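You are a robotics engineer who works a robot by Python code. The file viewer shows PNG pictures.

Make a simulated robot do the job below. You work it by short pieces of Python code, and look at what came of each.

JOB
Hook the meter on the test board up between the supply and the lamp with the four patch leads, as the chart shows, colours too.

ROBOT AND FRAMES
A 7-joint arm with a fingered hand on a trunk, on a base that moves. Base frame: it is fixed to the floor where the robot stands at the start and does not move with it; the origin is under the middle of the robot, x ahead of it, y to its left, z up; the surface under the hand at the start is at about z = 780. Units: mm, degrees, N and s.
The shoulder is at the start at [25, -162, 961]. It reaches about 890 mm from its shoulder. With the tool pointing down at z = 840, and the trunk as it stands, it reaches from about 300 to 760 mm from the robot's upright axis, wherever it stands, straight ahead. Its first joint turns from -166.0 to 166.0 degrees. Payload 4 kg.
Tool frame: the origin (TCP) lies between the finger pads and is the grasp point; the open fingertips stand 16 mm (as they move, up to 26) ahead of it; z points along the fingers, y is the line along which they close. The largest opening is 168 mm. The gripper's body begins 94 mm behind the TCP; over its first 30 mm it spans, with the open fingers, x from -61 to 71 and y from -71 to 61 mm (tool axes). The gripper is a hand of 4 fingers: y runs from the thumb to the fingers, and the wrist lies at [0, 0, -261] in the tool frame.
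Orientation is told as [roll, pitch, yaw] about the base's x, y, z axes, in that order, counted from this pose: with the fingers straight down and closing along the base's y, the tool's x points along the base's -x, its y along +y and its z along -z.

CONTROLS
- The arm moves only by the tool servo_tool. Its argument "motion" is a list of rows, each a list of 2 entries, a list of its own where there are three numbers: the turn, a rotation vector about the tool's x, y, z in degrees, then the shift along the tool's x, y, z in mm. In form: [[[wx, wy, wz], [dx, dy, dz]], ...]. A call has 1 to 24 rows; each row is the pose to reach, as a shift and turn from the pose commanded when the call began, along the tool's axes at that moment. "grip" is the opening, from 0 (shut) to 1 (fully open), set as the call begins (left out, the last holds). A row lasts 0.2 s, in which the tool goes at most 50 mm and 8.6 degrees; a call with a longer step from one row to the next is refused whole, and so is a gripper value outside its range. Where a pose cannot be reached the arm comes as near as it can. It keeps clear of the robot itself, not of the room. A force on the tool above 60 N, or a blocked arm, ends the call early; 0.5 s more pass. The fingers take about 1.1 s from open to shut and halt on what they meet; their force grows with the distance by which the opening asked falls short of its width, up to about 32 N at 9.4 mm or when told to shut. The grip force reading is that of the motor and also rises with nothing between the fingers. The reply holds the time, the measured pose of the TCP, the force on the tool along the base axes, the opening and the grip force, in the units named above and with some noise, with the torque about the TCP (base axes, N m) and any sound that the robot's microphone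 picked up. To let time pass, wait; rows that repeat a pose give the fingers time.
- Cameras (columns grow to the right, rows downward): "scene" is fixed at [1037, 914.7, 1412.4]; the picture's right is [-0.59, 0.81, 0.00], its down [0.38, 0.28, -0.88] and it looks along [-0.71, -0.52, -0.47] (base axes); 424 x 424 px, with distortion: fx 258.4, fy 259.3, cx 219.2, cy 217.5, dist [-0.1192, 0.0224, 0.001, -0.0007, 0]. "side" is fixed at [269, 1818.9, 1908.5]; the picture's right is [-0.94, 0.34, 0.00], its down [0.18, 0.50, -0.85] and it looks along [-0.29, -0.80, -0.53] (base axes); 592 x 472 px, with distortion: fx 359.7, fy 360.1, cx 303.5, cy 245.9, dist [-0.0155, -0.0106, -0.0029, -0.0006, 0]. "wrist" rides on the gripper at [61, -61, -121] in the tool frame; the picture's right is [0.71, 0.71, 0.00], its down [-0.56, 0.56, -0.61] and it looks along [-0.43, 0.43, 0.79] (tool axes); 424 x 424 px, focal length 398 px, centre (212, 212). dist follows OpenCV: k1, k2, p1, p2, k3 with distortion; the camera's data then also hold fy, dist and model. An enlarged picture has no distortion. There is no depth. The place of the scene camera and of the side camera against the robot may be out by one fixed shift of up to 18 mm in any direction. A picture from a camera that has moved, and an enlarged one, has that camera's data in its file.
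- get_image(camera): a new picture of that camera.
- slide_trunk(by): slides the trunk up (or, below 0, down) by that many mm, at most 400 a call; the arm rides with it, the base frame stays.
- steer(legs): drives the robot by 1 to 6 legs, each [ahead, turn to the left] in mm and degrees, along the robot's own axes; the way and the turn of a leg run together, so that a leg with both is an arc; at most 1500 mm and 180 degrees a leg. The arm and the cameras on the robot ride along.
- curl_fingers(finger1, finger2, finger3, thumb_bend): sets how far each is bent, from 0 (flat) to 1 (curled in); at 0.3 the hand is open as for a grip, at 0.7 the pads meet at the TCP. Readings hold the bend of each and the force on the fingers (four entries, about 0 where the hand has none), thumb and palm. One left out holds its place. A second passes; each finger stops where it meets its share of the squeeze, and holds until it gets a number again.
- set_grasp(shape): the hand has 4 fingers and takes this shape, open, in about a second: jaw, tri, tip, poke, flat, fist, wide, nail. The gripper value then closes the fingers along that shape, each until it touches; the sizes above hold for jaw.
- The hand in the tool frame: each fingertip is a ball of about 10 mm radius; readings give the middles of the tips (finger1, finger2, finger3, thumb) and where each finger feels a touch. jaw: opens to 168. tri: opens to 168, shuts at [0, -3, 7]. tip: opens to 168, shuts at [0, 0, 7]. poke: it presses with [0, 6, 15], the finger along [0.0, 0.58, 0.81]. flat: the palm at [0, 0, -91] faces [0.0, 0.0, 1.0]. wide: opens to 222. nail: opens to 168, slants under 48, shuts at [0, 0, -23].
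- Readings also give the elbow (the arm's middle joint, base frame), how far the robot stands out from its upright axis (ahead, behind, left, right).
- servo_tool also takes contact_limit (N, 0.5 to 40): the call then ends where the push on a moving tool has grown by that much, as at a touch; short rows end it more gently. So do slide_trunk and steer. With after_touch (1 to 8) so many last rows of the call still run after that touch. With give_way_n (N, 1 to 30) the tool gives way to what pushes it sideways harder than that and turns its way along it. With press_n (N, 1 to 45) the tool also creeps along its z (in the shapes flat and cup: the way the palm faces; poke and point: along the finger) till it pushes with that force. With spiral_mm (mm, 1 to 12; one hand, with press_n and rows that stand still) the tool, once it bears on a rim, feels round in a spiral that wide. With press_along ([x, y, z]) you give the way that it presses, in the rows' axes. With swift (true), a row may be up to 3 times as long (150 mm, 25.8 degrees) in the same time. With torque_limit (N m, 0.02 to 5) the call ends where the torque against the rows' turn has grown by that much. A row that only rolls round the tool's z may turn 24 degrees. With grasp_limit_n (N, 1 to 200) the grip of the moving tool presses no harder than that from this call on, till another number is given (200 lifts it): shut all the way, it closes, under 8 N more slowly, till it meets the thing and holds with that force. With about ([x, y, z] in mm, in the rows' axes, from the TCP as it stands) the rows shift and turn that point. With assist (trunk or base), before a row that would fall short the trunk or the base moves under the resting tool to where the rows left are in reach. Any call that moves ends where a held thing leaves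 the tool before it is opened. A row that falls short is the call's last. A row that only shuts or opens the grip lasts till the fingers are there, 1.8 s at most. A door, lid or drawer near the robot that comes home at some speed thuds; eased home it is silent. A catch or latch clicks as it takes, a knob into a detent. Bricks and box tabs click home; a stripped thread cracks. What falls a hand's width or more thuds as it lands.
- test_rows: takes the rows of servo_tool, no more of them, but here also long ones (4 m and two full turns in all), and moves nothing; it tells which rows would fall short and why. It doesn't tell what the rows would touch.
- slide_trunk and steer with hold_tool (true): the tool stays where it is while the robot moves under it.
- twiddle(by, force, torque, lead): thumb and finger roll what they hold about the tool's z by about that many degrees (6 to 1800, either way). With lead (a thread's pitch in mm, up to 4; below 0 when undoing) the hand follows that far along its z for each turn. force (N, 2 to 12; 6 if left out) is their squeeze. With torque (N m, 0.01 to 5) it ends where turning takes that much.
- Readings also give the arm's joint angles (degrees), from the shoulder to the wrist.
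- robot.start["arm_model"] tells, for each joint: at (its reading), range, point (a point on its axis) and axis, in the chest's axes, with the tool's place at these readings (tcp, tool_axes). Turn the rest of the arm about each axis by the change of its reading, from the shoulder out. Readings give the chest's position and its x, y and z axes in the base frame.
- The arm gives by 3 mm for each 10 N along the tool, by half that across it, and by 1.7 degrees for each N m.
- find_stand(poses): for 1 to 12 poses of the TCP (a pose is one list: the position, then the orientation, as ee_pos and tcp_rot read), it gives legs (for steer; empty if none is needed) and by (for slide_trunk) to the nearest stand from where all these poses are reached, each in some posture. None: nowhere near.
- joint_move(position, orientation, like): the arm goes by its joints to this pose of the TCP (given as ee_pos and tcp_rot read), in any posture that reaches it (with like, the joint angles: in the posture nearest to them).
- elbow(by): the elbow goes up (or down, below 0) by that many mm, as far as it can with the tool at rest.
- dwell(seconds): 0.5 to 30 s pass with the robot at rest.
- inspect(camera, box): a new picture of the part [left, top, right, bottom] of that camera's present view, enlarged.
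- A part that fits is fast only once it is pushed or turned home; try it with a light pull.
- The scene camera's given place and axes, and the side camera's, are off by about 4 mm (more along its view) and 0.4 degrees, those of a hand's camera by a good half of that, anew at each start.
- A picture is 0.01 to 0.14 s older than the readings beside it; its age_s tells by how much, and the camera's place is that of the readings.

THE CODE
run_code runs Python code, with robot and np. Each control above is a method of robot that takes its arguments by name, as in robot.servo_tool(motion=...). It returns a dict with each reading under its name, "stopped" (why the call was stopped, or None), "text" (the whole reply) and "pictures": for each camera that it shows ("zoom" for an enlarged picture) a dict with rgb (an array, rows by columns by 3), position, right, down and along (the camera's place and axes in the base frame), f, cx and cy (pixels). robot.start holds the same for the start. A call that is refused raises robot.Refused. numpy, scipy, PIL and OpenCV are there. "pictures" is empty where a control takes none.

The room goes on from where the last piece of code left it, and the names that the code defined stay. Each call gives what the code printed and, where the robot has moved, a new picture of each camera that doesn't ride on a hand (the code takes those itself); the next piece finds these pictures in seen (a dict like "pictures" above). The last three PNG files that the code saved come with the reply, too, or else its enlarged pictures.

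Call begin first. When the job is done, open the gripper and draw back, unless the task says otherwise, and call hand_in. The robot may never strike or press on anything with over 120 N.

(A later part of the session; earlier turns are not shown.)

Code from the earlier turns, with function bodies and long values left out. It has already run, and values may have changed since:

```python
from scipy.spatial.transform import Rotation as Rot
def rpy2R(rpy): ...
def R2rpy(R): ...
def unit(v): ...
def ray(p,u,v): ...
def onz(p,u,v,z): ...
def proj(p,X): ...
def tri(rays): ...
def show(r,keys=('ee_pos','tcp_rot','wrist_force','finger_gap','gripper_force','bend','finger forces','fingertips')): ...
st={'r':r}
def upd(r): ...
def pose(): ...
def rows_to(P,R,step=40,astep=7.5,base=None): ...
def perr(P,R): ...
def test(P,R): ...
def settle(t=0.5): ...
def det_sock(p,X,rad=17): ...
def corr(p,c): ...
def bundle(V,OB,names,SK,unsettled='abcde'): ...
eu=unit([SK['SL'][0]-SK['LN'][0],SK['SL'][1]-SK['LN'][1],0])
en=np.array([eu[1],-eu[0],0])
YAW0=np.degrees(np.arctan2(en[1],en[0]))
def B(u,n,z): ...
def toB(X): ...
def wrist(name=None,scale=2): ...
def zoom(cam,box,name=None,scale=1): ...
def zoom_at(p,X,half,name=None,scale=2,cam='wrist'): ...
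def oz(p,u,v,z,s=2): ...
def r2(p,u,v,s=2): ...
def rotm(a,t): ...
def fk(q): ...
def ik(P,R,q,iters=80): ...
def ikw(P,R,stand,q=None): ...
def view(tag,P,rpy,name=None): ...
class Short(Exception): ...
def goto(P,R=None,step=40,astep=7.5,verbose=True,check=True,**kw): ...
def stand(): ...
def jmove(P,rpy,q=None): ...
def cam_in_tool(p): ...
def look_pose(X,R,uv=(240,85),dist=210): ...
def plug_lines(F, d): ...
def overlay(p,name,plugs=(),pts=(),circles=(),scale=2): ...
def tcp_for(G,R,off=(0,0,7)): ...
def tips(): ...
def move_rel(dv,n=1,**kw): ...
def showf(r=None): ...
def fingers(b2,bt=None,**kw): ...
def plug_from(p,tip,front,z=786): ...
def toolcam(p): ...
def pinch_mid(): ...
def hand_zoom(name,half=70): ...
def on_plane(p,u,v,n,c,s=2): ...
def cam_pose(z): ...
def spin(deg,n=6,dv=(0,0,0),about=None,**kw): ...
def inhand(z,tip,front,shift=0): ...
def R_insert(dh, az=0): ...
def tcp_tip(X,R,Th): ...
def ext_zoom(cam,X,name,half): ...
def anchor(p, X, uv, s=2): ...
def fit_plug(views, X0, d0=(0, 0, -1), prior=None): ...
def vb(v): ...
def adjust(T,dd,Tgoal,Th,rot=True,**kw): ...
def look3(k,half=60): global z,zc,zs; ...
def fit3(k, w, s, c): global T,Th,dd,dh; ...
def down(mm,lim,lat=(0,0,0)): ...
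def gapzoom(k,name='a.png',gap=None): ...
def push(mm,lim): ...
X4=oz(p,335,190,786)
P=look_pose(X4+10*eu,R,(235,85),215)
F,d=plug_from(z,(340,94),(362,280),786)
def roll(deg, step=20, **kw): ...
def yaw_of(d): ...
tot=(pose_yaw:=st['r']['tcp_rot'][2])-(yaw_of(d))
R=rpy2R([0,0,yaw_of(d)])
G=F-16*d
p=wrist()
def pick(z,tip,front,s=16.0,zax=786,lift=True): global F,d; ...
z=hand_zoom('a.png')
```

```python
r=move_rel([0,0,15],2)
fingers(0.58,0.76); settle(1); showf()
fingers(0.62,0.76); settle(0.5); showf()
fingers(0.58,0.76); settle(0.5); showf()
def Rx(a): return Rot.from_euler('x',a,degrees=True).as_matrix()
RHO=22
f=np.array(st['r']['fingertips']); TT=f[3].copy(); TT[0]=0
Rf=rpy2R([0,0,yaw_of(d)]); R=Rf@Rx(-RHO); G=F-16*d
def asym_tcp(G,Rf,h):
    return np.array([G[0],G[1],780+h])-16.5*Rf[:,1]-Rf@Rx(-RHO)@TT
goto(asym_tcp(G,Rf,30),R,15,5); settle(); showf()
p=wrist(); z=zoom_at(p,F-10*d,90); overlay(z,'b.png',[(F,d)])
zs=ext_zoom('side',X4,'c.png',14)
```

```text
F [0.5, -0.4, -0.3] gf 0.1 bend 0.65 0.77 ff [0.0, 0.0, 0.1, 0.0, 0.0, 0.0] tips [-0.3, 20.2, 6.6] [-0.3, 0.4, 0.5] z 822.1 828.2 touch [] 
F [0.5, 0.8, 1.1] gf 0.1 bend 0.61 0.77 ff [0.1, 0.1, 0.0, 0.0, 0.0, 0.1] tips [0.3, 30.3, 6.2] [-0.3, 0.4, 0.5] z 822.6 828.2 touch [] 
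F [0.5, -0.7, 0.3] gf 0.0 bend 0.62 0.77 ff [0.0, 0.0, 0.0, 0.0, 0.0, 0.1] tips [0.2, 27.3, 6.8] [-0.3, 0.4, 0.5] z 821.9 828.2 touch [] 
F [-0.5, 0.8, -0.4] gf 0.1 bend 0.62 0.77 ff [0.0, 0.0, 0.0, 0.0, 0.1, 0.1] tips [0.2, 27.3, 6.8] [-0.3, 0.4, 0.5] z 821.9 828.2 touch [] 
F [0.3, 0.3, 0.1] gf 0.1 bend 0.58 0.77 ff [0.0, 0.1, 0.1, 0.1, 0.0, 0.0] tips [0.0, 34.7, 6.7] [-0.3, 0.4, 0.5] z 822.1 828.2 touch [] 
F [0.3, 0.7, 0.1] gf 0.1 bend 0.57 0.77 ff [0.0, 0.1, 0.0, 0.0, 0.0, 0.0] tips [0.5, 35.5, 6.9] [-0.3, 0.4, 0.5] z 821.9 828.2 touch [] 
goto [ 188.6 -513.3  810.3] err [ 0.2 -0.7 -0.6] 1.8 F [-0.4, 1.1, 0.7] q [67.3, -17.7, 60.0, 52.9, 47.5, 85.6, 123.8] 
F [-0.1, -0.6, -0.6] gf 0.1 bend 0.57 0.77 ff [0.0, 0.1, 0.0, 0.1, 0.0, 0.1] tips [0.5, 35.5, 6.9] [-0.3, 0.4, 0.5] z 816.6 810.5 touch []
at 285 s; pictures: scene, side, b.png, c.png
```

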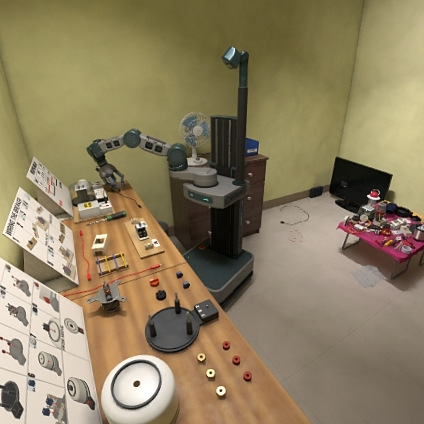

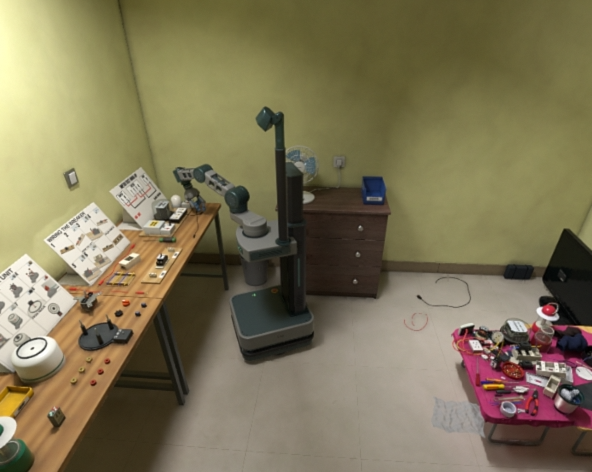

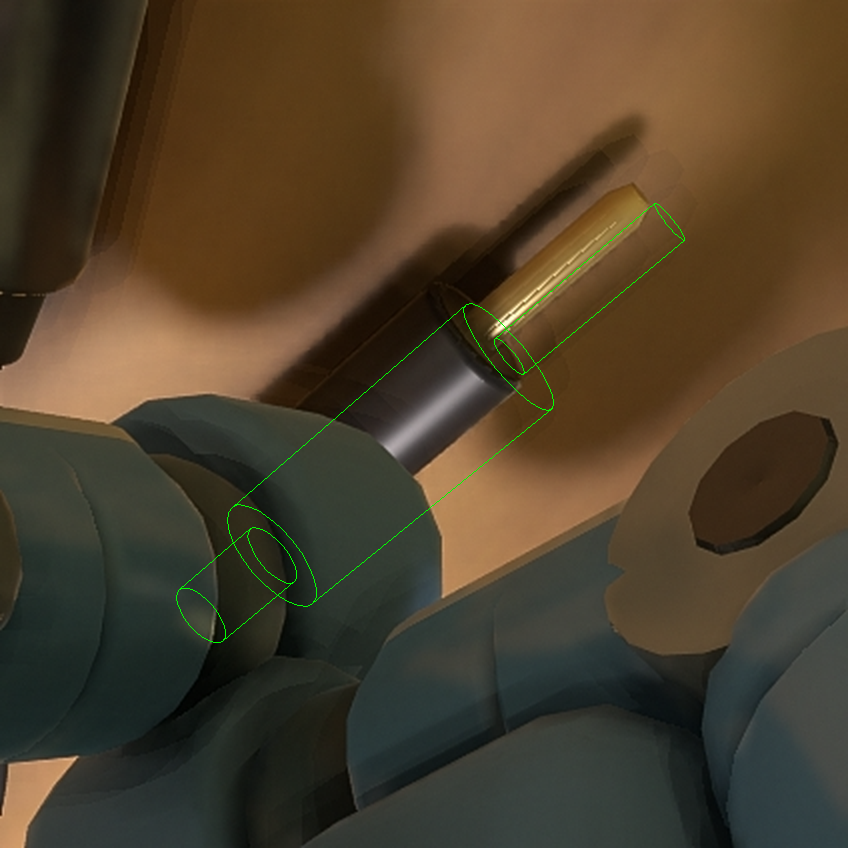

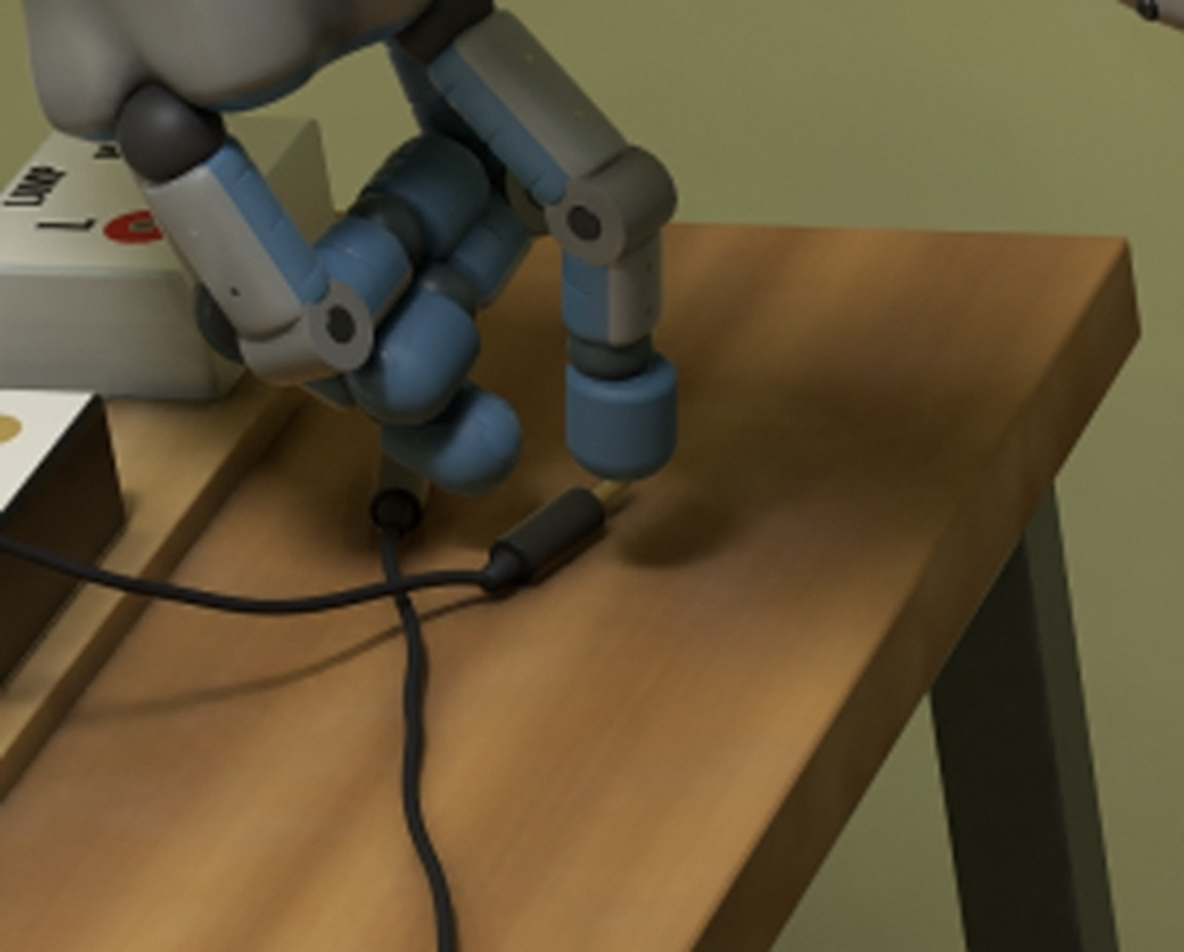

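```python
goto(tcp_for(G+[0,0,45],Rf),Rf,15,5)
fingers(0.62,0.575); settle(0.7)
fingers(0.78,0.575); settle(1); showf()
f=np.array(st['r']['fingertips']); T2=f[1].copy(); T2[0]=0
def asym_geo():
    f=np.array(st['r']['fingertips']); T2=f[1].copy(); T2[0]=0
    dz=7-T2[2]; rho=np.degrees(np.arcsin((dz+0.9)/27)); return T2,rho
T2,RHO=asym_geo(); print(T2,RHO)
def asym_pose(G,Rf,h):
    R=Rf@Rx(RHO)
    return np.array([G[0],G[1],780+h])+16.5*Rf[:,1]-R@T2,R
P,R=asym_pose(G,Rf,30)
goto(P,R,15,5); settle(); showf()
p=wrist(); z=zoom_at(p,F-10*d,90); overlay(z,'b.png',[(F,d)])
zs=ext_zoom('side',X4,'c.png',14)
```

```text
goto [ 175.5 -502.3  838. ] err [-1.4 -2.9 -0.3] 0.4 F [0.2, -0.4, -0.5] q [119.5, -82.1, 75.0, 15.0, 75.8, 90.1, 107.2] 
F [-0.4, 0.7, -0.6] gf 0.0 bend 0.62 0.62 ff [0.1, 0.0, 0.0, 0.0, 0.1, 0.0] tips [-0.6, 27.7, 6.9] [0.6, -22.4, 4.4] z 831.9 834.4 touch [] 
F [0.1, 0.4, -0.9] gf 0.0 bend 0.71 0.57 ff [0.0, 0.0, 0.1, 0.1, 0.1, 0.0] tips [0.3, 10.2, 0.9] [-0.4, -35.4, 7.2] z 837.9 831.5 touch [] 
F [-0.2, -0.3, -0.7] gf 0.0 bend 0.77 0.57 ff [0.1, 0.0, 0.0, 0.0, 0.0, 0.0] tips [0.6, -3.0, -4.6] [-0.4, -35.4, 7.2] z 843.4 831.5 touch [] 
[ 0.  -3.  -4.6] 27.57846797812313
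Traceback (most recent call last):
  File "code60", line 14, in <module>
    goto(P,R,15,5); settle(); showf()
    ~~~~^^^^^^^^^^
  File "code22", line 14, in goto
    if 'every row is in reach' not in t['text']: raise Short(t['text'])
                                                 ^^^^^^^^^^^^^^^^^^^^^^
Short: would fall short: row 2, 3, 4, 5, 6 (row 2: joint 4, 5 at its end (1 is at the shoulder); short by 5.0 mm and 3.0 degrees; another posture of the arm reaches the last pose; with assist the robot looks for a place from which the rows are in reach)
fingertips at the last pose, as now bent (base frame): [[164.0, -474.0, 825.0], [163.0, -494.0, 808.0], [128.0, -495.0, 852.0], [190.0, -516.0, 814.0]]
at 290 s; pictures: scene, side
```

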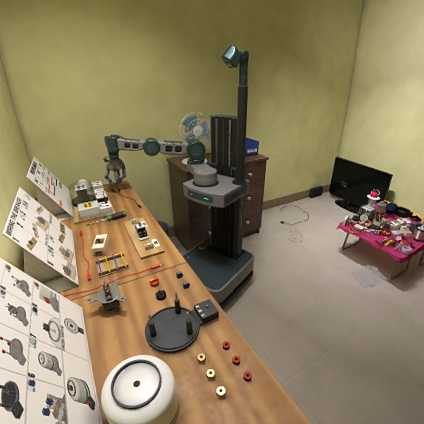

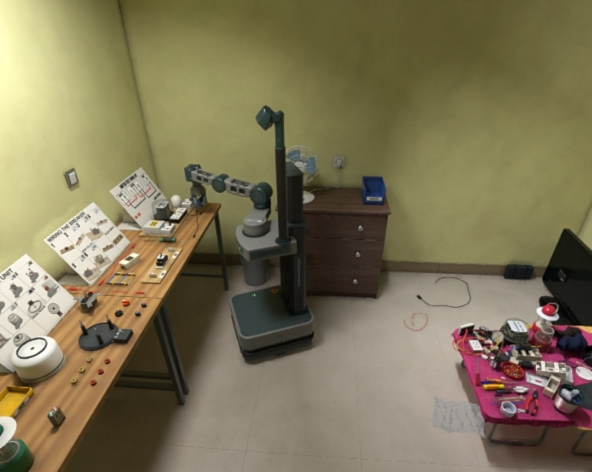

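```python
try:
    goto(B(-140,-170,940),Rf)
except Short as e: print(e)
r=upd(robot.elbow(by=120)); print(r['text'])
```

```text
goto [ 127.1 -477.7  940. ] err [-0.   1.1 -0.3] 0.3 F [0.4, 0.1, -0.8] q [131.4, -92.4, 56.0, 33.7, 69.9, 90.0, 111.0] 
clock: 292.0
ee_pos: [127.2, -478.8, 940.2]
tcp_rot: [-0.1, -0.2, 50.0]
wrist_force: [-0.6, -0.2, 0.1]
ft_torque: [0.03, -0.01, -0.01]
finger_gap: 35.4
gripper_force: 0.1
shape: fingers
bend: [0.87, 0.77, 1.0, 0.57]
finger forces: [0.0, 0.0, 0.1, 0.0, 0.1, 0.0]
fingertips: [[-16.3, -0.2, -23.2], [0.6, -3.0, -4.6], [22.8, 0.3, -55.0], [-0.4, -35.4, 7.2]]
joint angles: [131.0, -92.0, 55.9, 34.0, 69.9, 90.0, 111.1]
elbow: [-17.9, -271.6, 1163.4]
out of reach, approached as far as the arm can: row 1
trunk travel left (down, up): [-531.0, 59.0]
robot x, y, heading: [-151.6, 0.7, 0.2]
stands out: [346.0, 255.0, 267.0, 594.0]
chest position: [-150.9, 0.5, 1046.5]
chest axes: [[1.0, 0.0011, 0.0], [-0.0011, 1.0, 0.0001], [0.0, -0.0001, 1.0]]
at 292 s; pictures: scene, side
```

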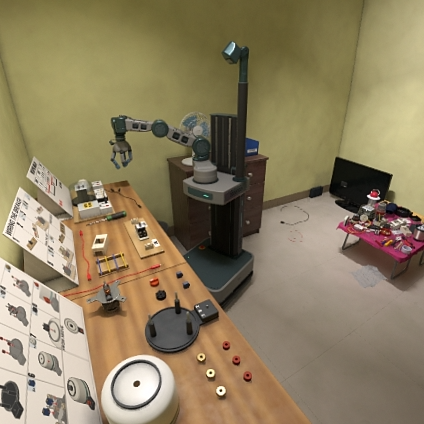

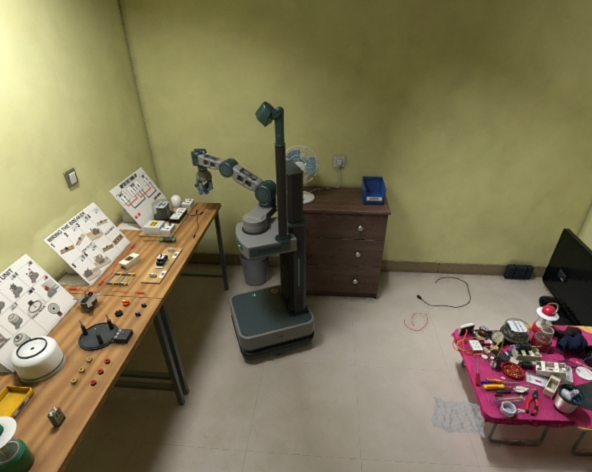

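```python
jmove(B(-130,-190,960),[0,0,55],q=[65,0,15,105,0,60,150])
showf()
fingers(0.765,0.575); settle(0.5); showf()
T2,RHO=asym_geo(); print(T2,RHO)
P,R=asym_pose(G,Rf,30); print(ikw(P,R,stand()))
goto(P+[0,0,60],R,25,5)
goto(P,R,15,5); settle(); showf()
p=wrist(); z=zoom_at(p,F-10*d,90); overlay(z,'b.png',[(F,d)])
zs=ext_zoom('side',X4,'c.png',14)
```

```text
ik [ 27.2  54.6  16.4  94.2  -0.   69.4 133.3] 0.0 46
jmove (array([0.4, 0.6, 0.2]), np.float64(0.1414213472624315)) [29.6, 52.0, 15.2, 95.9, -0.5, 68.8, 133.9] None
F [0.0, 0.3, 0.4] gf 0.1 bend 0.77 0.57 ff [0.0, 0.1, 0.0, 0.0, 0.0, 0.0] tips [0.6, -3.0, -4.6] [-0.4, -35.4, 7.2] z 964.4 952.7 touch [] 
F [0.7, -0.1, -0.7] gf 0.0 bend 0.76 0.57 ff [0.1, 0.1, 0.0, 0.1, 0.0, 0.0] tips [0.4, -1.4, -2.3] [-0.4, -35.4, 7.2] z 962.3 952.9 touch [] 
F [-0.3, -0.4, 0.0] gf 0.2 bend 0.76 0.57 ff [0.1, 0.0, 0.0, 0.0, 0.0, 0.0] tips [0.4, -1.4, -2.3] [-0.4, -35.4, 7.2] z 962.3 952.9 touch [] 
[ 0.  -1.4 -2.3] 22.196100856820557
(array([ 21.9,  68. ,  31.3, 111.4, -18.1,  21.5, 139.3]), np.float64(2.736908092492664e-13), np.float64(35.58658371272381))
goto [ 162.6 -491.4  867.3] err [-0.9  1.1  0.3] 0.2 F [0.7, -0.1, -0.7] q [24.3, 65.6, 22.0, 111.1, -19.6, 30.8, 142.6] 
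goto [ 162.6 -491.4  807.3] err [1.2 1.2 0.2] 0.2 F [-0.1, -0.6, -0.1] q [24.2, 65.7, 30.3, 113.0, -18.0, 21.1, 139.0] 
F [0.7, 0.5, -0.4] gf 0.0 bend 0.76 0.57 ff [0.0, 0.1, 0.0, 0.0, 0.0, 0.0] tips [0.4, -1.4, -2.3] [-0.4, -35.4, 7.2] z 809.9 813.8 touch []
at 301 s; pictures: scene, side, b.png, c.png
```

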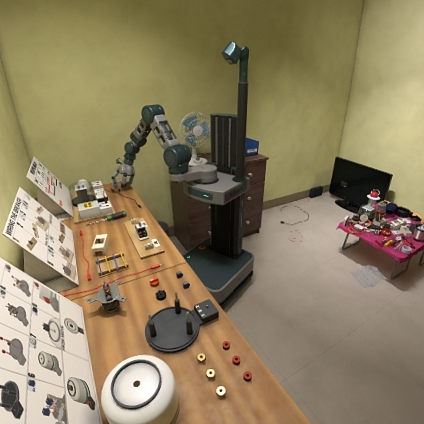

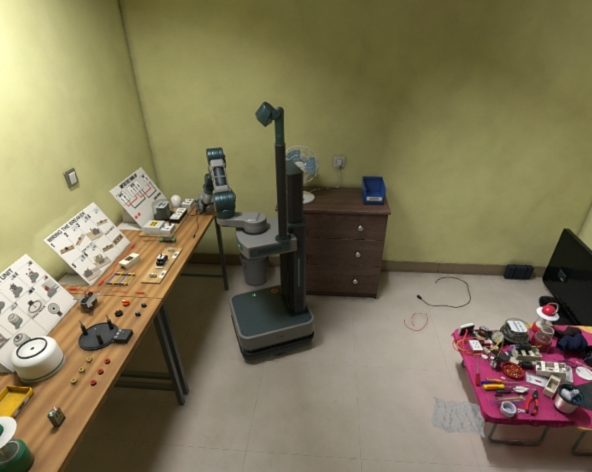

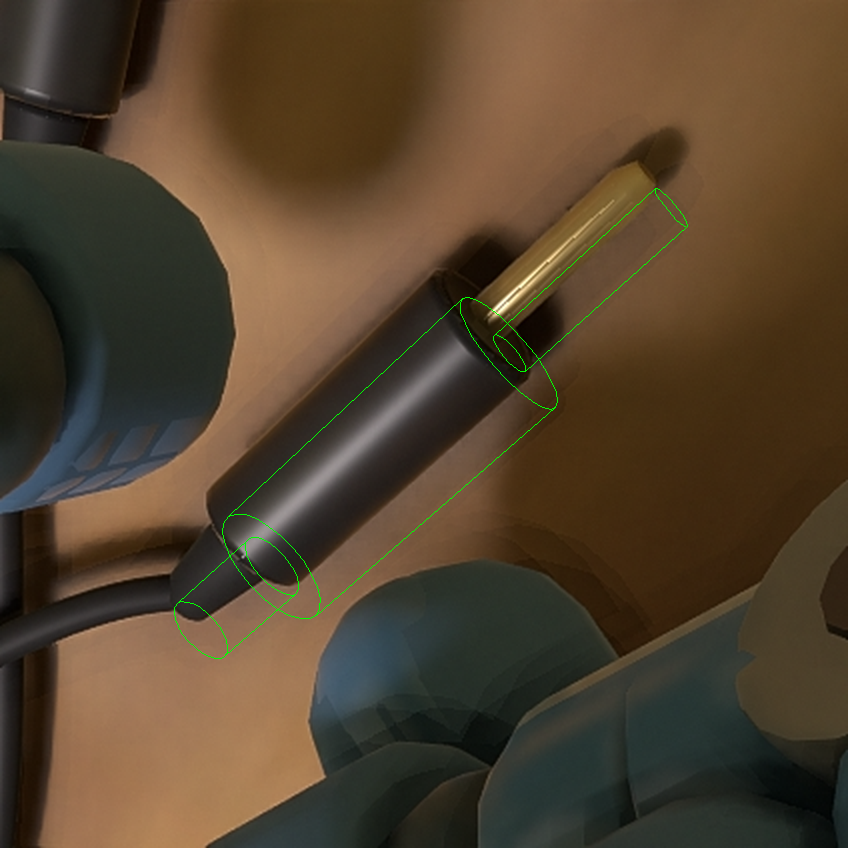

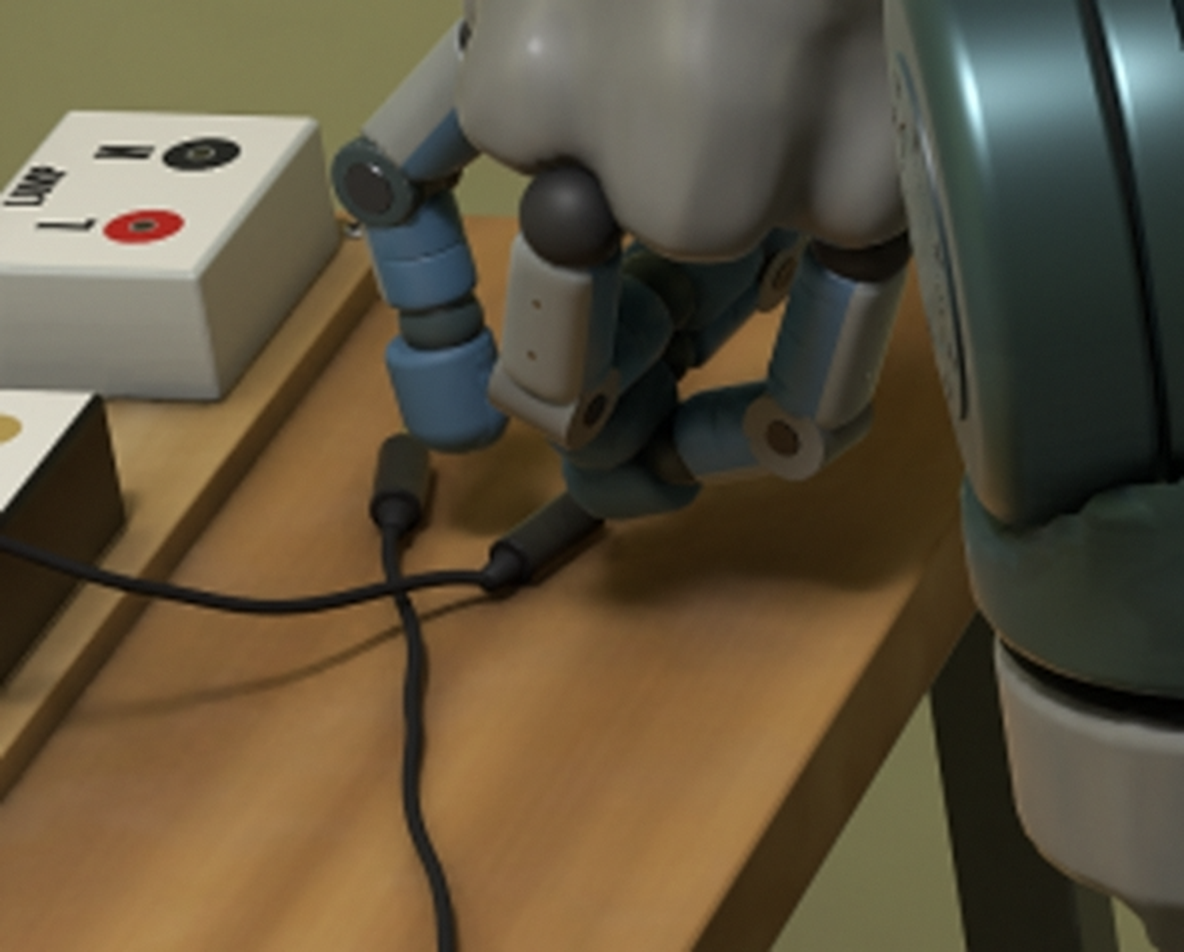

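```python
def pick2(z,tip,front,s=16.0,zax=786):
    global F,d,Rf,G
    F,d=plug_from(z,tip,front,zax)
    Pz,Rz=cam_pose(z)
    Rf=rpy2R([0,0,yaw_of(d)]); G=F-s*d
    P,R=asym_pose(G,Rf,19)
    upd(robot.servo_tool(motion=rows_to(P,R,10,4,base=(Pz,Rz)),grasp_limit_n=12,contact_limit=3)); showf()
    r=move_rel([0,0,-13],13,contact_limit=1.5); showf()
    r=move_rel(-2*Rf[:,1]+np.array([0,0,-0.7]),1); showf()
    for b in (0.61,0.625,0.635):
        r=upd(robot.curl_fingers(thumb_bend=b)); showf()
pick2(z,(647,170),(483,324))
z=zoom_at(wrist(),F-10*d,90,'a.png'); zs=ext_zoom('side',X4,'c.png',14)
```

```text
front [ 167.8 -516.6  786. ] len 18.5 dir -129.4
F [0.1, 0.3, 0.2] gf 0.0 bend 0.76 0.57 ff [0.1, 0.1, 0.2, 0.1, 0.0, 0.0] tips [0.4, -1.4, -2.3] [-0.4, -35.4, 7.2] z 801.8 806.0 touch [] 
F [-0.7, 0.0, 2.5] gf 0.8 bend 0.76 0.57 ff [0.1, 1.6, 0.0, 0.1, 0.1, 0.0] tips [0.0, -2.5, -3.3] [-0.4, -35.4, 7.2] z 790.4 793.2 touch [[-0.5, -0.3, 3.0]] 
F [-0.2, 0.1, 3.6] gf 1.4 bend 0.76 0.57 ff [0.0, 3.3, 0.0, 0.0, 0.0, 0.1] tips [-0.5, -2.4, -3.4] [-0.4, -35.4, 7.2] z 790.4 793.1 touch [[0.0, -1.9, 5.8]] 
F [-0.3, 0.4, 5.0] gf 3.5 bend 0.76 0.61 ff [0.1, 5.3, 0.0, 0.0, 1.8, 0.0] tips [0.0, -1.5, -2.1] [0.9, -28.3, 6.9] z 789.2 791.2 touch [[0.4, -4.2, 6.1], [0.7, -19.9, 6.8]] 
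F [0.8, -2.3, 3.6] gf 4.6 bend 0.76 0.62 ff [0.0, 4.9, 0.0, 0.0, 4.8, 0.1] tips [0.0, -0.7, -4.0] [0.2, -24.9, 6.1] z 789.8 789.7 touch [[-0.6, -5.4, 1.6], [-1.1, -17.8, 4.3]] 
F [-0.8, 0.4, 2.1] gf 5.0 bend 0.76 0.61 ff [0.0, 6.6, 0.0, 0.0, 3.7, 0.0] tips [-0.1, -2.0, -1.6] [0.0, -26.9, 6.8] z 788.7 790.5 touch [[0.2, -5.9, 2.6], [0.1, -19.0, 5.9]]
at 309 s; pictures: scene, side, a.png, c.png
```

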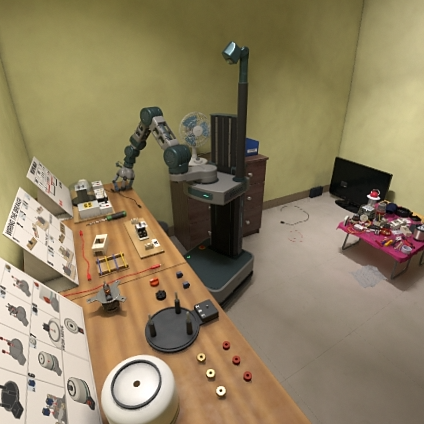

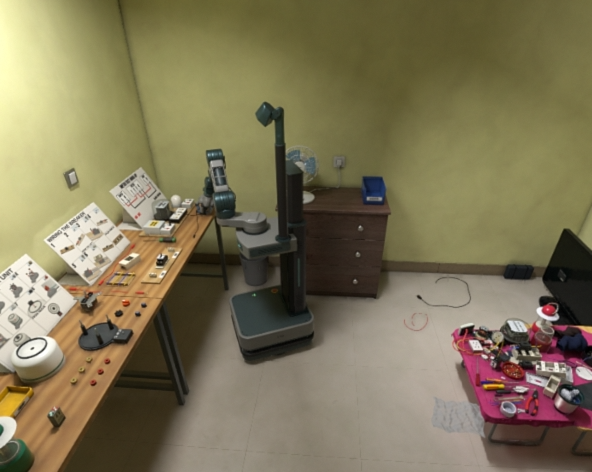

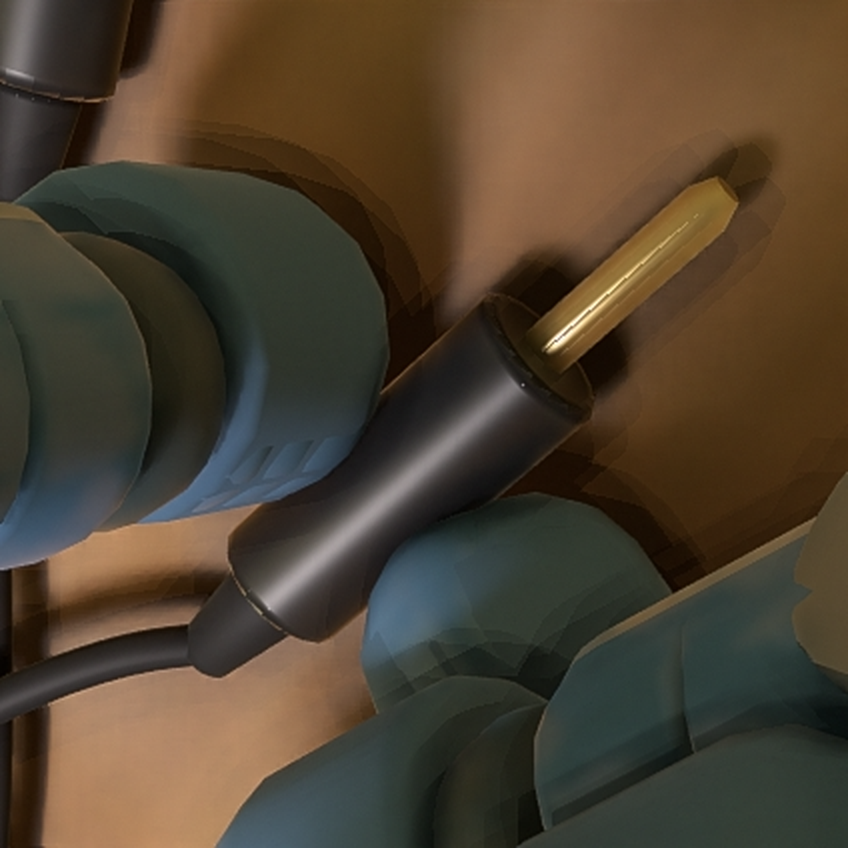

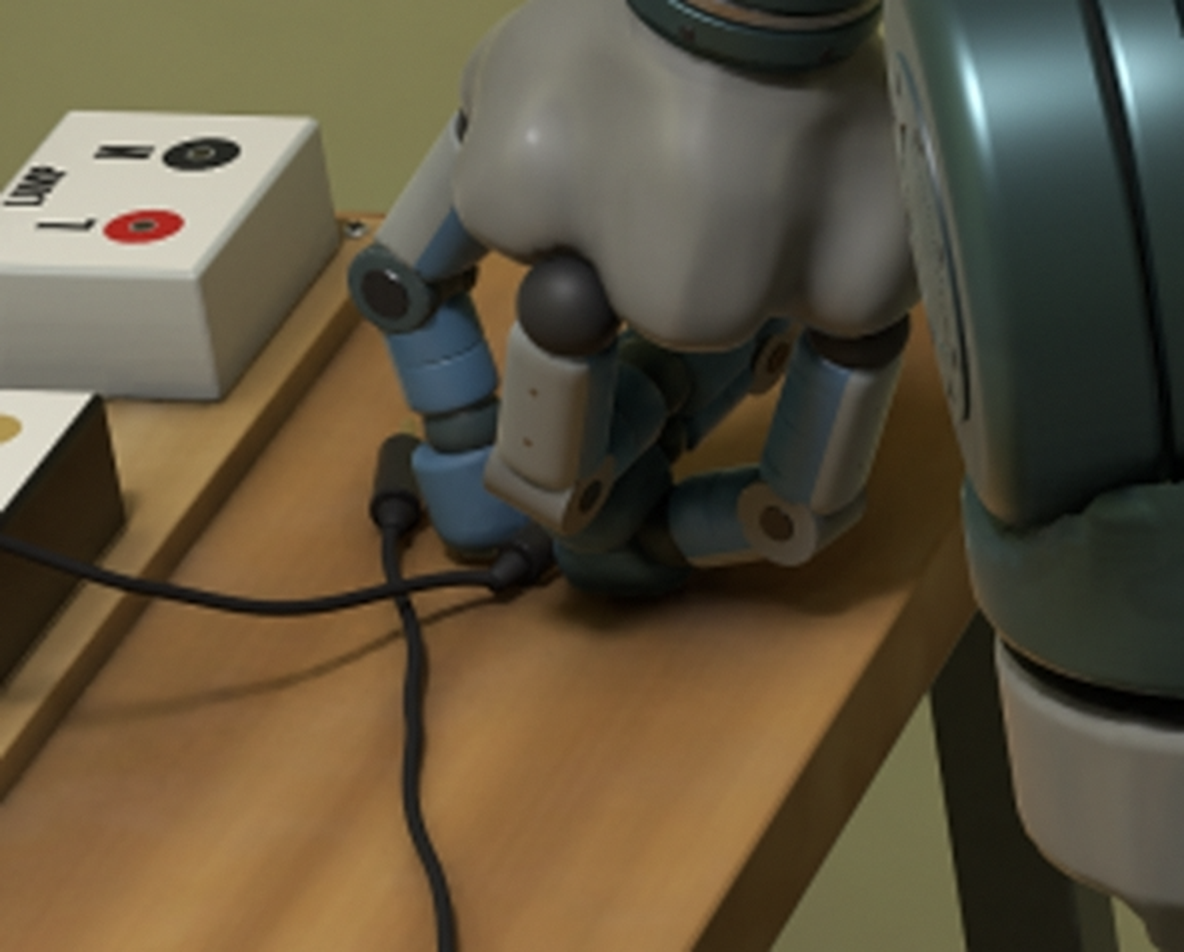

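```python
def liftup():
    for i in range(3):
        r=move_rel([0,0,2],2); showf()
    r=move_rel([0,0,10],4); showf()
liftup(); settle(1); showf()
z=zoom('wrist',[130,80,290,240],'a.png',2)
```

```text
F [0.0, -0.2, 2.5] gf 5.6 bend 0.76 0.63 ff [0.1, 5.5, 0.0, 0.1, 5.1, 0.1] tips [-0.5, -1.9, -0.7] [0.1, -25.7, 7.2] z 789.4 791.1 touch [[0.0, -6.9, 2.7], [-0.1, -17.8, 6.3]] 
F [-0.1, 0.7, 0.6] gf 5.1 bend 0.75 0.63 ff [0.1, 4.9, 0.0, 0.0, 4.6, 0.0] tips [-0.5, -1.0, -1.9] [0.1, -25.7, 7.2] z 790.8 791.7 touch [[-0.2, -6.8, 2.4], [0.0, -16.9, 6.8]] 
F [0.5, 0.6, 0.0] gf 4.5 bend 0.75 0.63 ff [0.1, 4.8, 0.1, 0.1, 4.5, 0.0] tips [-0.5, -1.0, -1.9] [0.1, -25.7, 7.2] z 793.5 794.4 touch [[-0.3, -6.7, 2.9], [0.0, -17.8, 7.1]] 
F [0.3, 0.6, 1.1] gf 4.5 bend 0.75 0.63 ff [0.1, 4.8, 0.0, 0.0, 4.5, 0.1] tips [-0.5, -1.0, -1.9] [-0.3, -24.1, 7.6] z 803.3 803.3 touch [[0.1, -6.4, 3.0], [0.3, -17.9, 6.9]] 
F [-0.4, 0.3, 0.4] gf 4.8 bend 0.75 0.63 ff [0.0, 4.8, 0.0, 0.0, 4.6, 0.0] tips [-0.5, -1.0, -1.9] [-0.3, -24.1, 7.6] z 803.2 803.2 touch [[0.2, -6.8, 3.0], [0.6, -18.3, 6.8]]
at 314 s; pictures: scene, side, a.png
```

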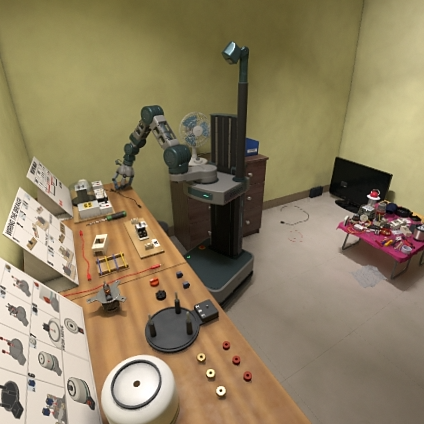

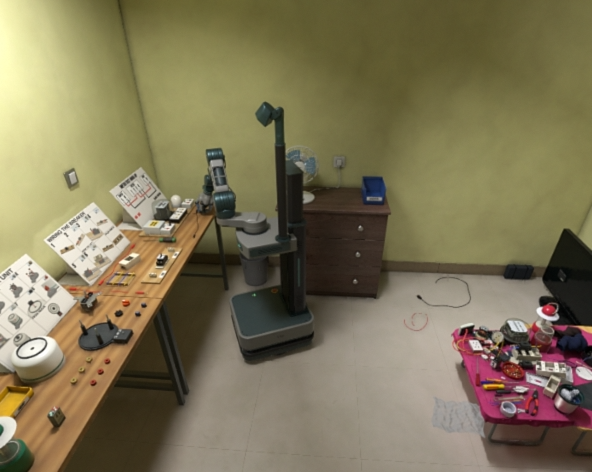

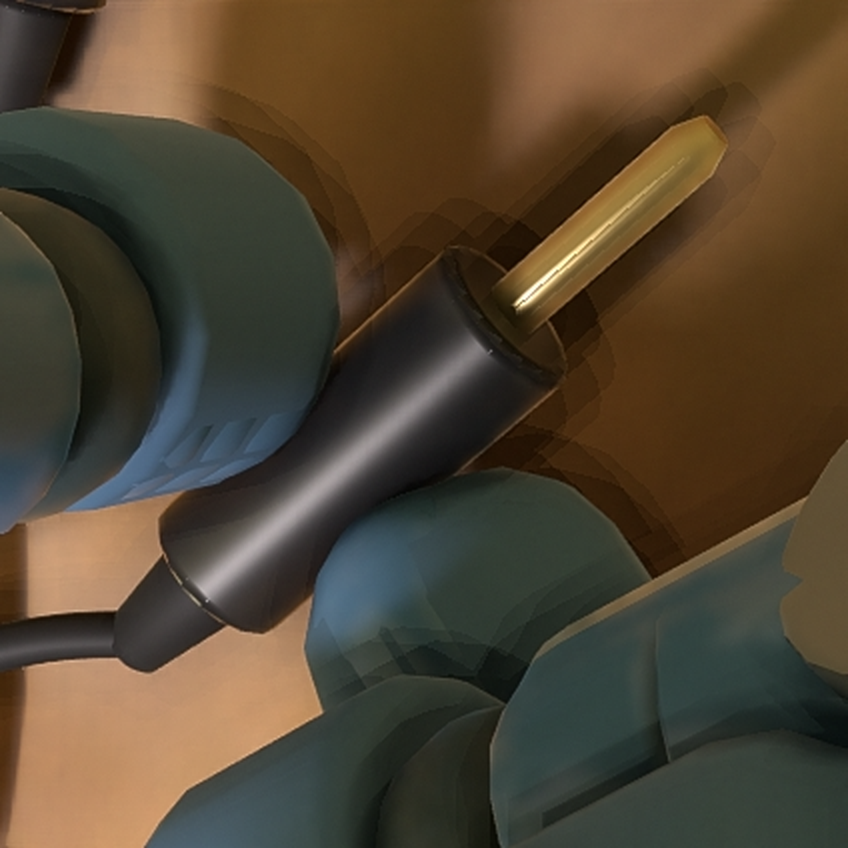

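```python
r=move_rel([0,0,-4],2)
for b2,bt in ((0.755,0.655),(0.74,0.67),(0.725,0.685),(0.71,0.70)):
    r=fingers(b2,bt)
    if r['finger forces'][1]<0.5: break
settle(); showf()
z=zoom('wrist',[130,80,290,240],'a.png',2)
```

```text
F [-0.7, -0.5, 0.4] gf 0.5 bend 0.76 0.63 ff [0.0, 0.7, 0.1, 0.0, 0.0, 0.0] tips [0.6, -2.2, -1.0] [0.5, -21.8, 6.2] z 797.9 798.6 touch [[-2.6, -3.7, 9.4]] 
F [0.6, 0.4, 0.6] gf 4.4 bend 0.74 0.66 ff [0.0, 4.2, 0.0, 0.0, 4.3, 0.0] tips [0.0, 2.1, 0.8] [0.1, -15.2, 5.9] z 796.1 797.9 touch [[-0.7, -0.7, 10.1], [-0.5, -9.0, 10.5]] 
F [1.1, -0.3, 7.0] gf 3.7 bend 0.72 0.69 ff [0.2, 1.3, 0.0, 0.0, 6.4, 0.1] tips [0.8, 6.3, 4.4] [-0.5, -13.1, 8.0] z 793.9 798.1 touch [[0.1, -0.3, 10.6], [0.2, -6.9, 12.1]] 
F [0.2, 0.9, 9.7] gf 7.8 bend 0.71 0.7 ff [0.0, 3.8, 0.1, 0.1, 11.2, 0.0] tips [0.8, 9.5, 5.0] [-0.1, -7.7, 5.9] z 792.5 798.3 touch [[0.0, 4.2, 10.5], [-0.1, -3.8, 11.7]] 
F [0.9, -0.3, 9.6] gf 7.3 bend 0.71 0.7 ff [0.1, 3.7, 0.0, 0.0, 11.0, 0.0] tips [0.8, 9.5, 5.0] [-0.1, -7.7, 5.9] z 792.6 798.4 touch [[0.5, 2.9, 10.0], [0.1, -2.1, 11.1]]
at 319 s; pictures: scene, side, a.png
```

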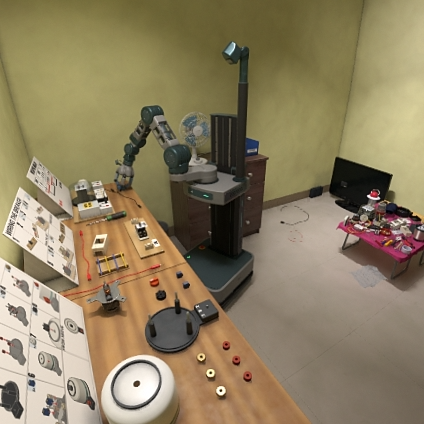

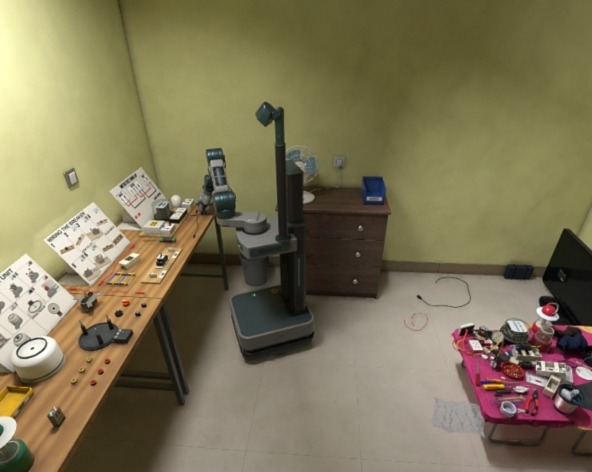

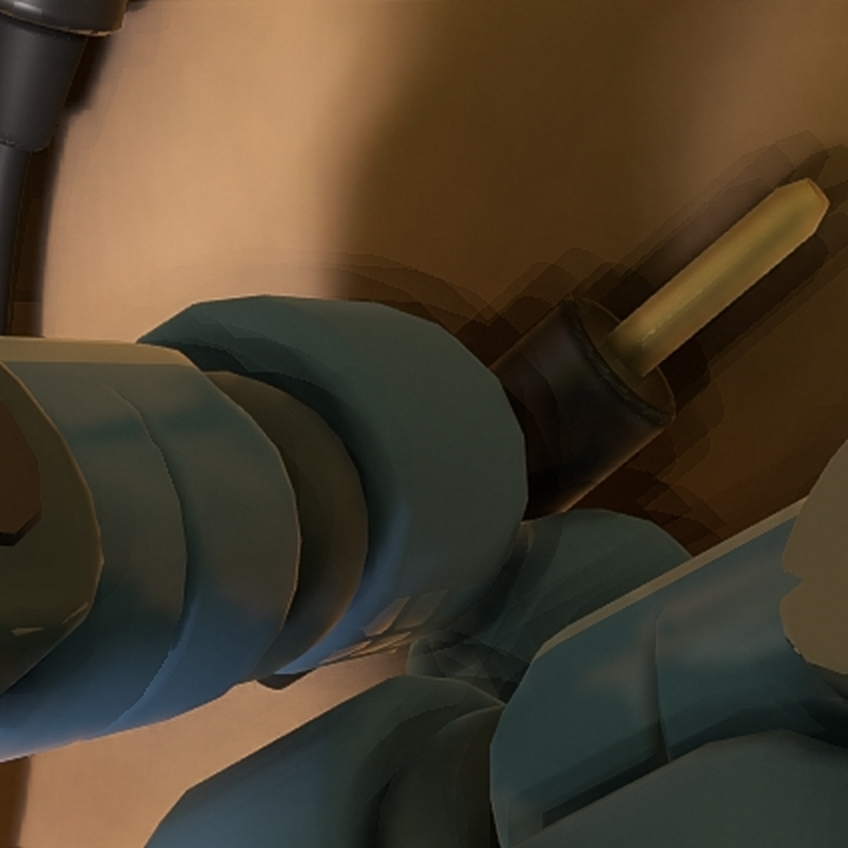

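```python
r=move_rel([0,0,25],3)
fingers(0.70,0.575); settle(0.5); fingers(0.77,0.575); settle(1); showf()
T2,RHO=asym_geo(); print(T2,RHO)
P,R=asym_pose(G,Rf,30); goto(P,R,15,5); settle()
p=wrist(); z=zoom_at(p,F-10*d,90); overlay(z,'b.png',[(F,d)])
```

```text
F [0.4, -0.2, 0.4] gf 0.1 bend 0.7 0.61 ff [0.0, 0.0, 0.0, 0.0, 0.0, 0.0] tips [0.1, 9.1, 6.6] [-0.5, -24.9, 4.6] z 795.3 810.1 touch [] 
F [0.7, 1.0, -0.8] gf 0.1 bend 0.76 0.57 ff [0.0, 0.1, 0.0, 0.0, 0.0, 0.0] tips [0.9, -2.2, -3.0] [0.2, -37.6, 5.7] z 808.5 814.0 touch [] 
F [0.9, -0.6, 0.1] gf 0.1 bend 0.76 0.57 ff [0.0, 0.0, 0.0, 0.0, 0.0, 0.0] tips [0.0, -3.3, -2.7] [0.2, -37.6, 5.7] z 808.7 814.0 touch [] 
[ 0.  -3.3 -2.7] 23.11591456964632
goto [ 163.7 -492.5  806.2] err [-1.6  1.4  0.6] 0.3 F [-0.3, 0.6, 0.3] q [24.3, 65.5, 30.8, 113.1, -18.4, 19.9, 138.6]
at 325 s; pictures: scene, side, b.png
```

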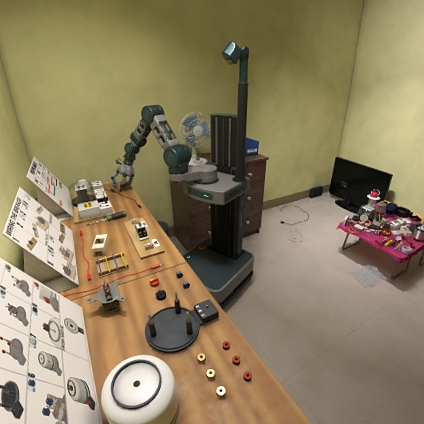

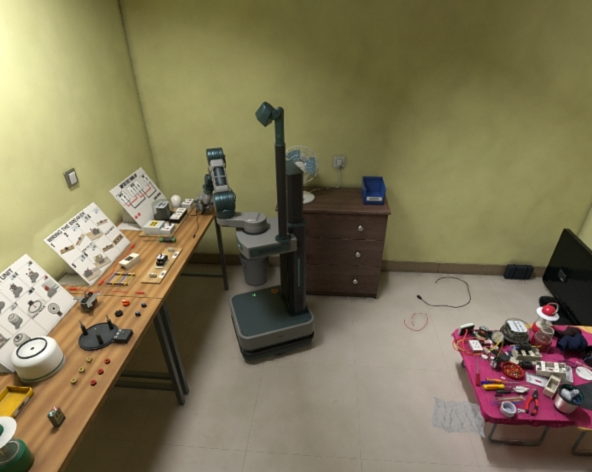

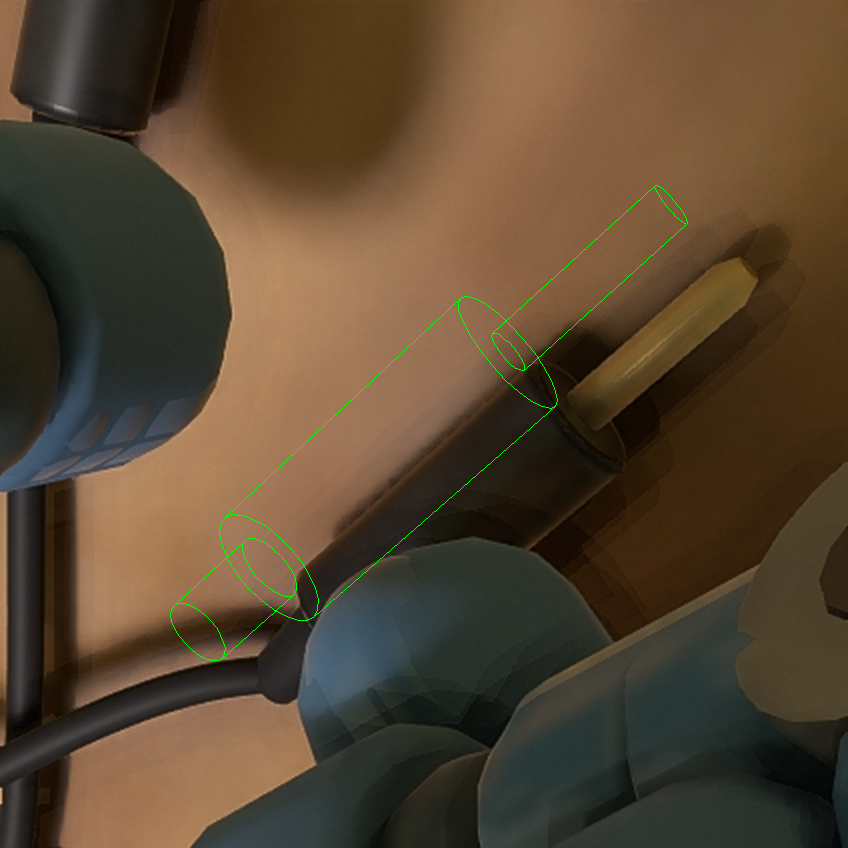

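```python
def pick2(z,tip,front,s=16.0,zax=786,lim=22,bs=(0.61,0.635,0.66),press=1.5):
    global F,d,Rf,G
    F,d=plug_from(z,tip,front,zax)
    Pz,Rz=cam_pose(z)
    Rf=rpy2R([0,0,yaw_of(d)]); G=F-s*d
    P,R=asym_pose(G,Rf,22)
    upd(robot.servo_tool(motion=rows_to(P,R,10,4,base=(Pz,Rz)),grasp_limit_n=lim,contact_limit=3)); showf()
    r=move_rel([0,0,-17],17,contact_limit=1.5); showf()
    r=move_rel(-2*Rf[:,1]+np.array([0,0,-press]),1); showf()
    for b in bs:
        r=upd(robot.curl_fingers(thumb_bend=b)); showf()
pick2(z,(748,267),(580,413))
liftup()
def hz(name=None): return zoom('wrist',[130,80,290,240],name,2)
z=hz('a.png')
settle(3); showf()
r=move_rel([0,0,-4],2); showf()
r=move_rel([0,0,4],2); showf()
settle(3); showf()
z=hz('b.png')
```

```text
front [ 161.  -512.7  786. ] len 18.2 dir -129.3
F [-0.6, -0.7, -0.5] gf 0.0 bend 0.76 0.57 ff [0.0, 0.0, 0.0, 0.1, 0.0, 0.1] tips [0.0, -3.3, -2.7] [0.2, -37.6, 5.7] z 805.1 811.1 touch [] 
F [-0.3, 1.0, 0.1] gf 0.0 bend 0.77 0.57 ff [0.0, 0.0, 0.1, 0.1, 0.0, 0.1] tips [-0.7, -4.4, -3.8] [0.2, -37.6, 5.7] z 788.8 793.2 touch [] 
F [-0.5, 0.6, 4.3] gf 2.6 bend 0.77 0.57 ff [0.0, 4.9, 0.0, 0.0, 0.0, 0.0] tips [-0.7, -4.4, -3.8] [0.2, -37.6, 5.7] z 788.7 793.3 touch [[0.4, -0.1, 0.5]] 
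F [0.4, -1.2, 4.6] gf 6.7 bend 0.77 0.61 ff [0.0, 6.3, 0.0, 0.0, 5.9, 0.0] tips [-0.3, -3.3, -3.6] [-0.5, -28.3, 6.2] z 789.1 790.2 touch [[-0.4, -5.3, -0.7], [-0.7, -23.3, 9.0]] 
F [0.7, 0.2, 4.3] gf 5.5 bend 0.77 0.61 ff [0.1, 6.5, 0.0, 0.2, 5.2, 0.0] tips [0.2, -3.9, -4.5] [-0.2, -27.3, 6.0] z 789.5 789.3 touch [[-0.8, -7.1, -4.2], [-0.9, -20.0, 7.8]] 
F [-0.9, 2.1, 10.4] gf 9.2 bend 0.77 0.65 ff [0.1, 5.9, 0.1, 0.1, 12.9, 0.0] tips [0.5, -4.1, -2.9] [0.3, -25.3, 9.5] z 791.5 788.9 touch [[0.2, -8.1, 0.9], [-1.0, -23.5, 13.2]] 
F [-0.7, 1.3, 7.3] gf 7.8 bend 0.77 0.65 ff [0.0, 5.7, 0.0, 0.0, 10.1, 0.0] tips [0.5, -4.1, -2.9] [0.3, -25.3, 9.5] z 791.7 789.0 touch [[0.2, -7.4, 0.4], [0.6, -21.5, 13.3]] 
F [0.8, -0.9, 2.3] gf 3.8 bend 0.76 0.65 ff [0.0, 2.6, 0.0, 0.0, 4.9, 0.0] tips [0.1, -2.3, -3.4] [0.3, -24.2, 8.7] z 792.4 790.1 touch [[-0.4, -7.1, 0.8], [0.1, -20.1, 11.7]] 
F [-1.2, -0.1, 2.6] gf 6.7 bend 0.76 0.67 ff [0.1, 6.7, 0.0, 0.0, 5.0, 0.0] tips [-0.6, -2.1, -2.0] [-0.3, -24.5, 11.0] z 791.7 788.8 touch [[-0.4, -7.0, 5.7], [0.0, -16.8, 10.1]] stopped in row 2: the held thing left the tool; th
F [0.0, 0.3, 0.0] gf 4.0 bend 0.77 0.67 ff [0.1, 5.2, 0.0, 0.0, 4.3, 0.0] tips [0.5, -3.4, -4.2] [0.0, -23.5, 11.3] z 803.5 797.4 touch [[0.1, -3.7, 3.0], [-1.1, -17.4, 8.8]] 
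F [-0.1, 0.2, -0.1] gf 5.1 bend 0.77 0.67 ff [0.0, 5.2, 0.0, 0.0, 4.3, 0.1] tips [0.5, -3.4, -4.2] [0.0, -23.5, 11.3] z 803.2 797.1 touch [[0.1, -3.7, 1.8], [0.3, -17.2, 8.9]] 
F [-0.1, 0.0, 0.0] gf 4.9 bend 0.77 0.67 ff [0.0, 5.2, 0.0, 0.0, 4.2, 0.0] tips [0.5, -3.4, -4.2] [0.0, -23.5, 11.3] z 800.5 794.4 touch [[0.1, -5.0, 2.2], [-0.3, -17.2, 9.3]] 
F [-0.3, -0.4, -0.2] gf 4.6 bend 0.77 0.67 ff [0.0, 5.2, 0.0, 0.0, 4.3, 0.1] tips [0.5, -3.4, -4.2] [0.0, -23.5, 11.3] z 805.5 799.4 touch [[0.3, -3.6, 1.9], [-0.6, -17.8, 8.7]] 
F [0.0, -0.7, 0.5] gf 4.8 bend 0.77 0.67 ff [0.0, 5.2, 0.0, 0.0, 4.2, 0.0] tips [0.5, -3.4, -4.2] [0.0, -23.5, 11.3] z 805.4 799.3 touch [[0.1, -4.6, 1.7], [0.6, -16.6, 8.6]]
at 345 s; pictures: scene, side, a.png, b.png
```

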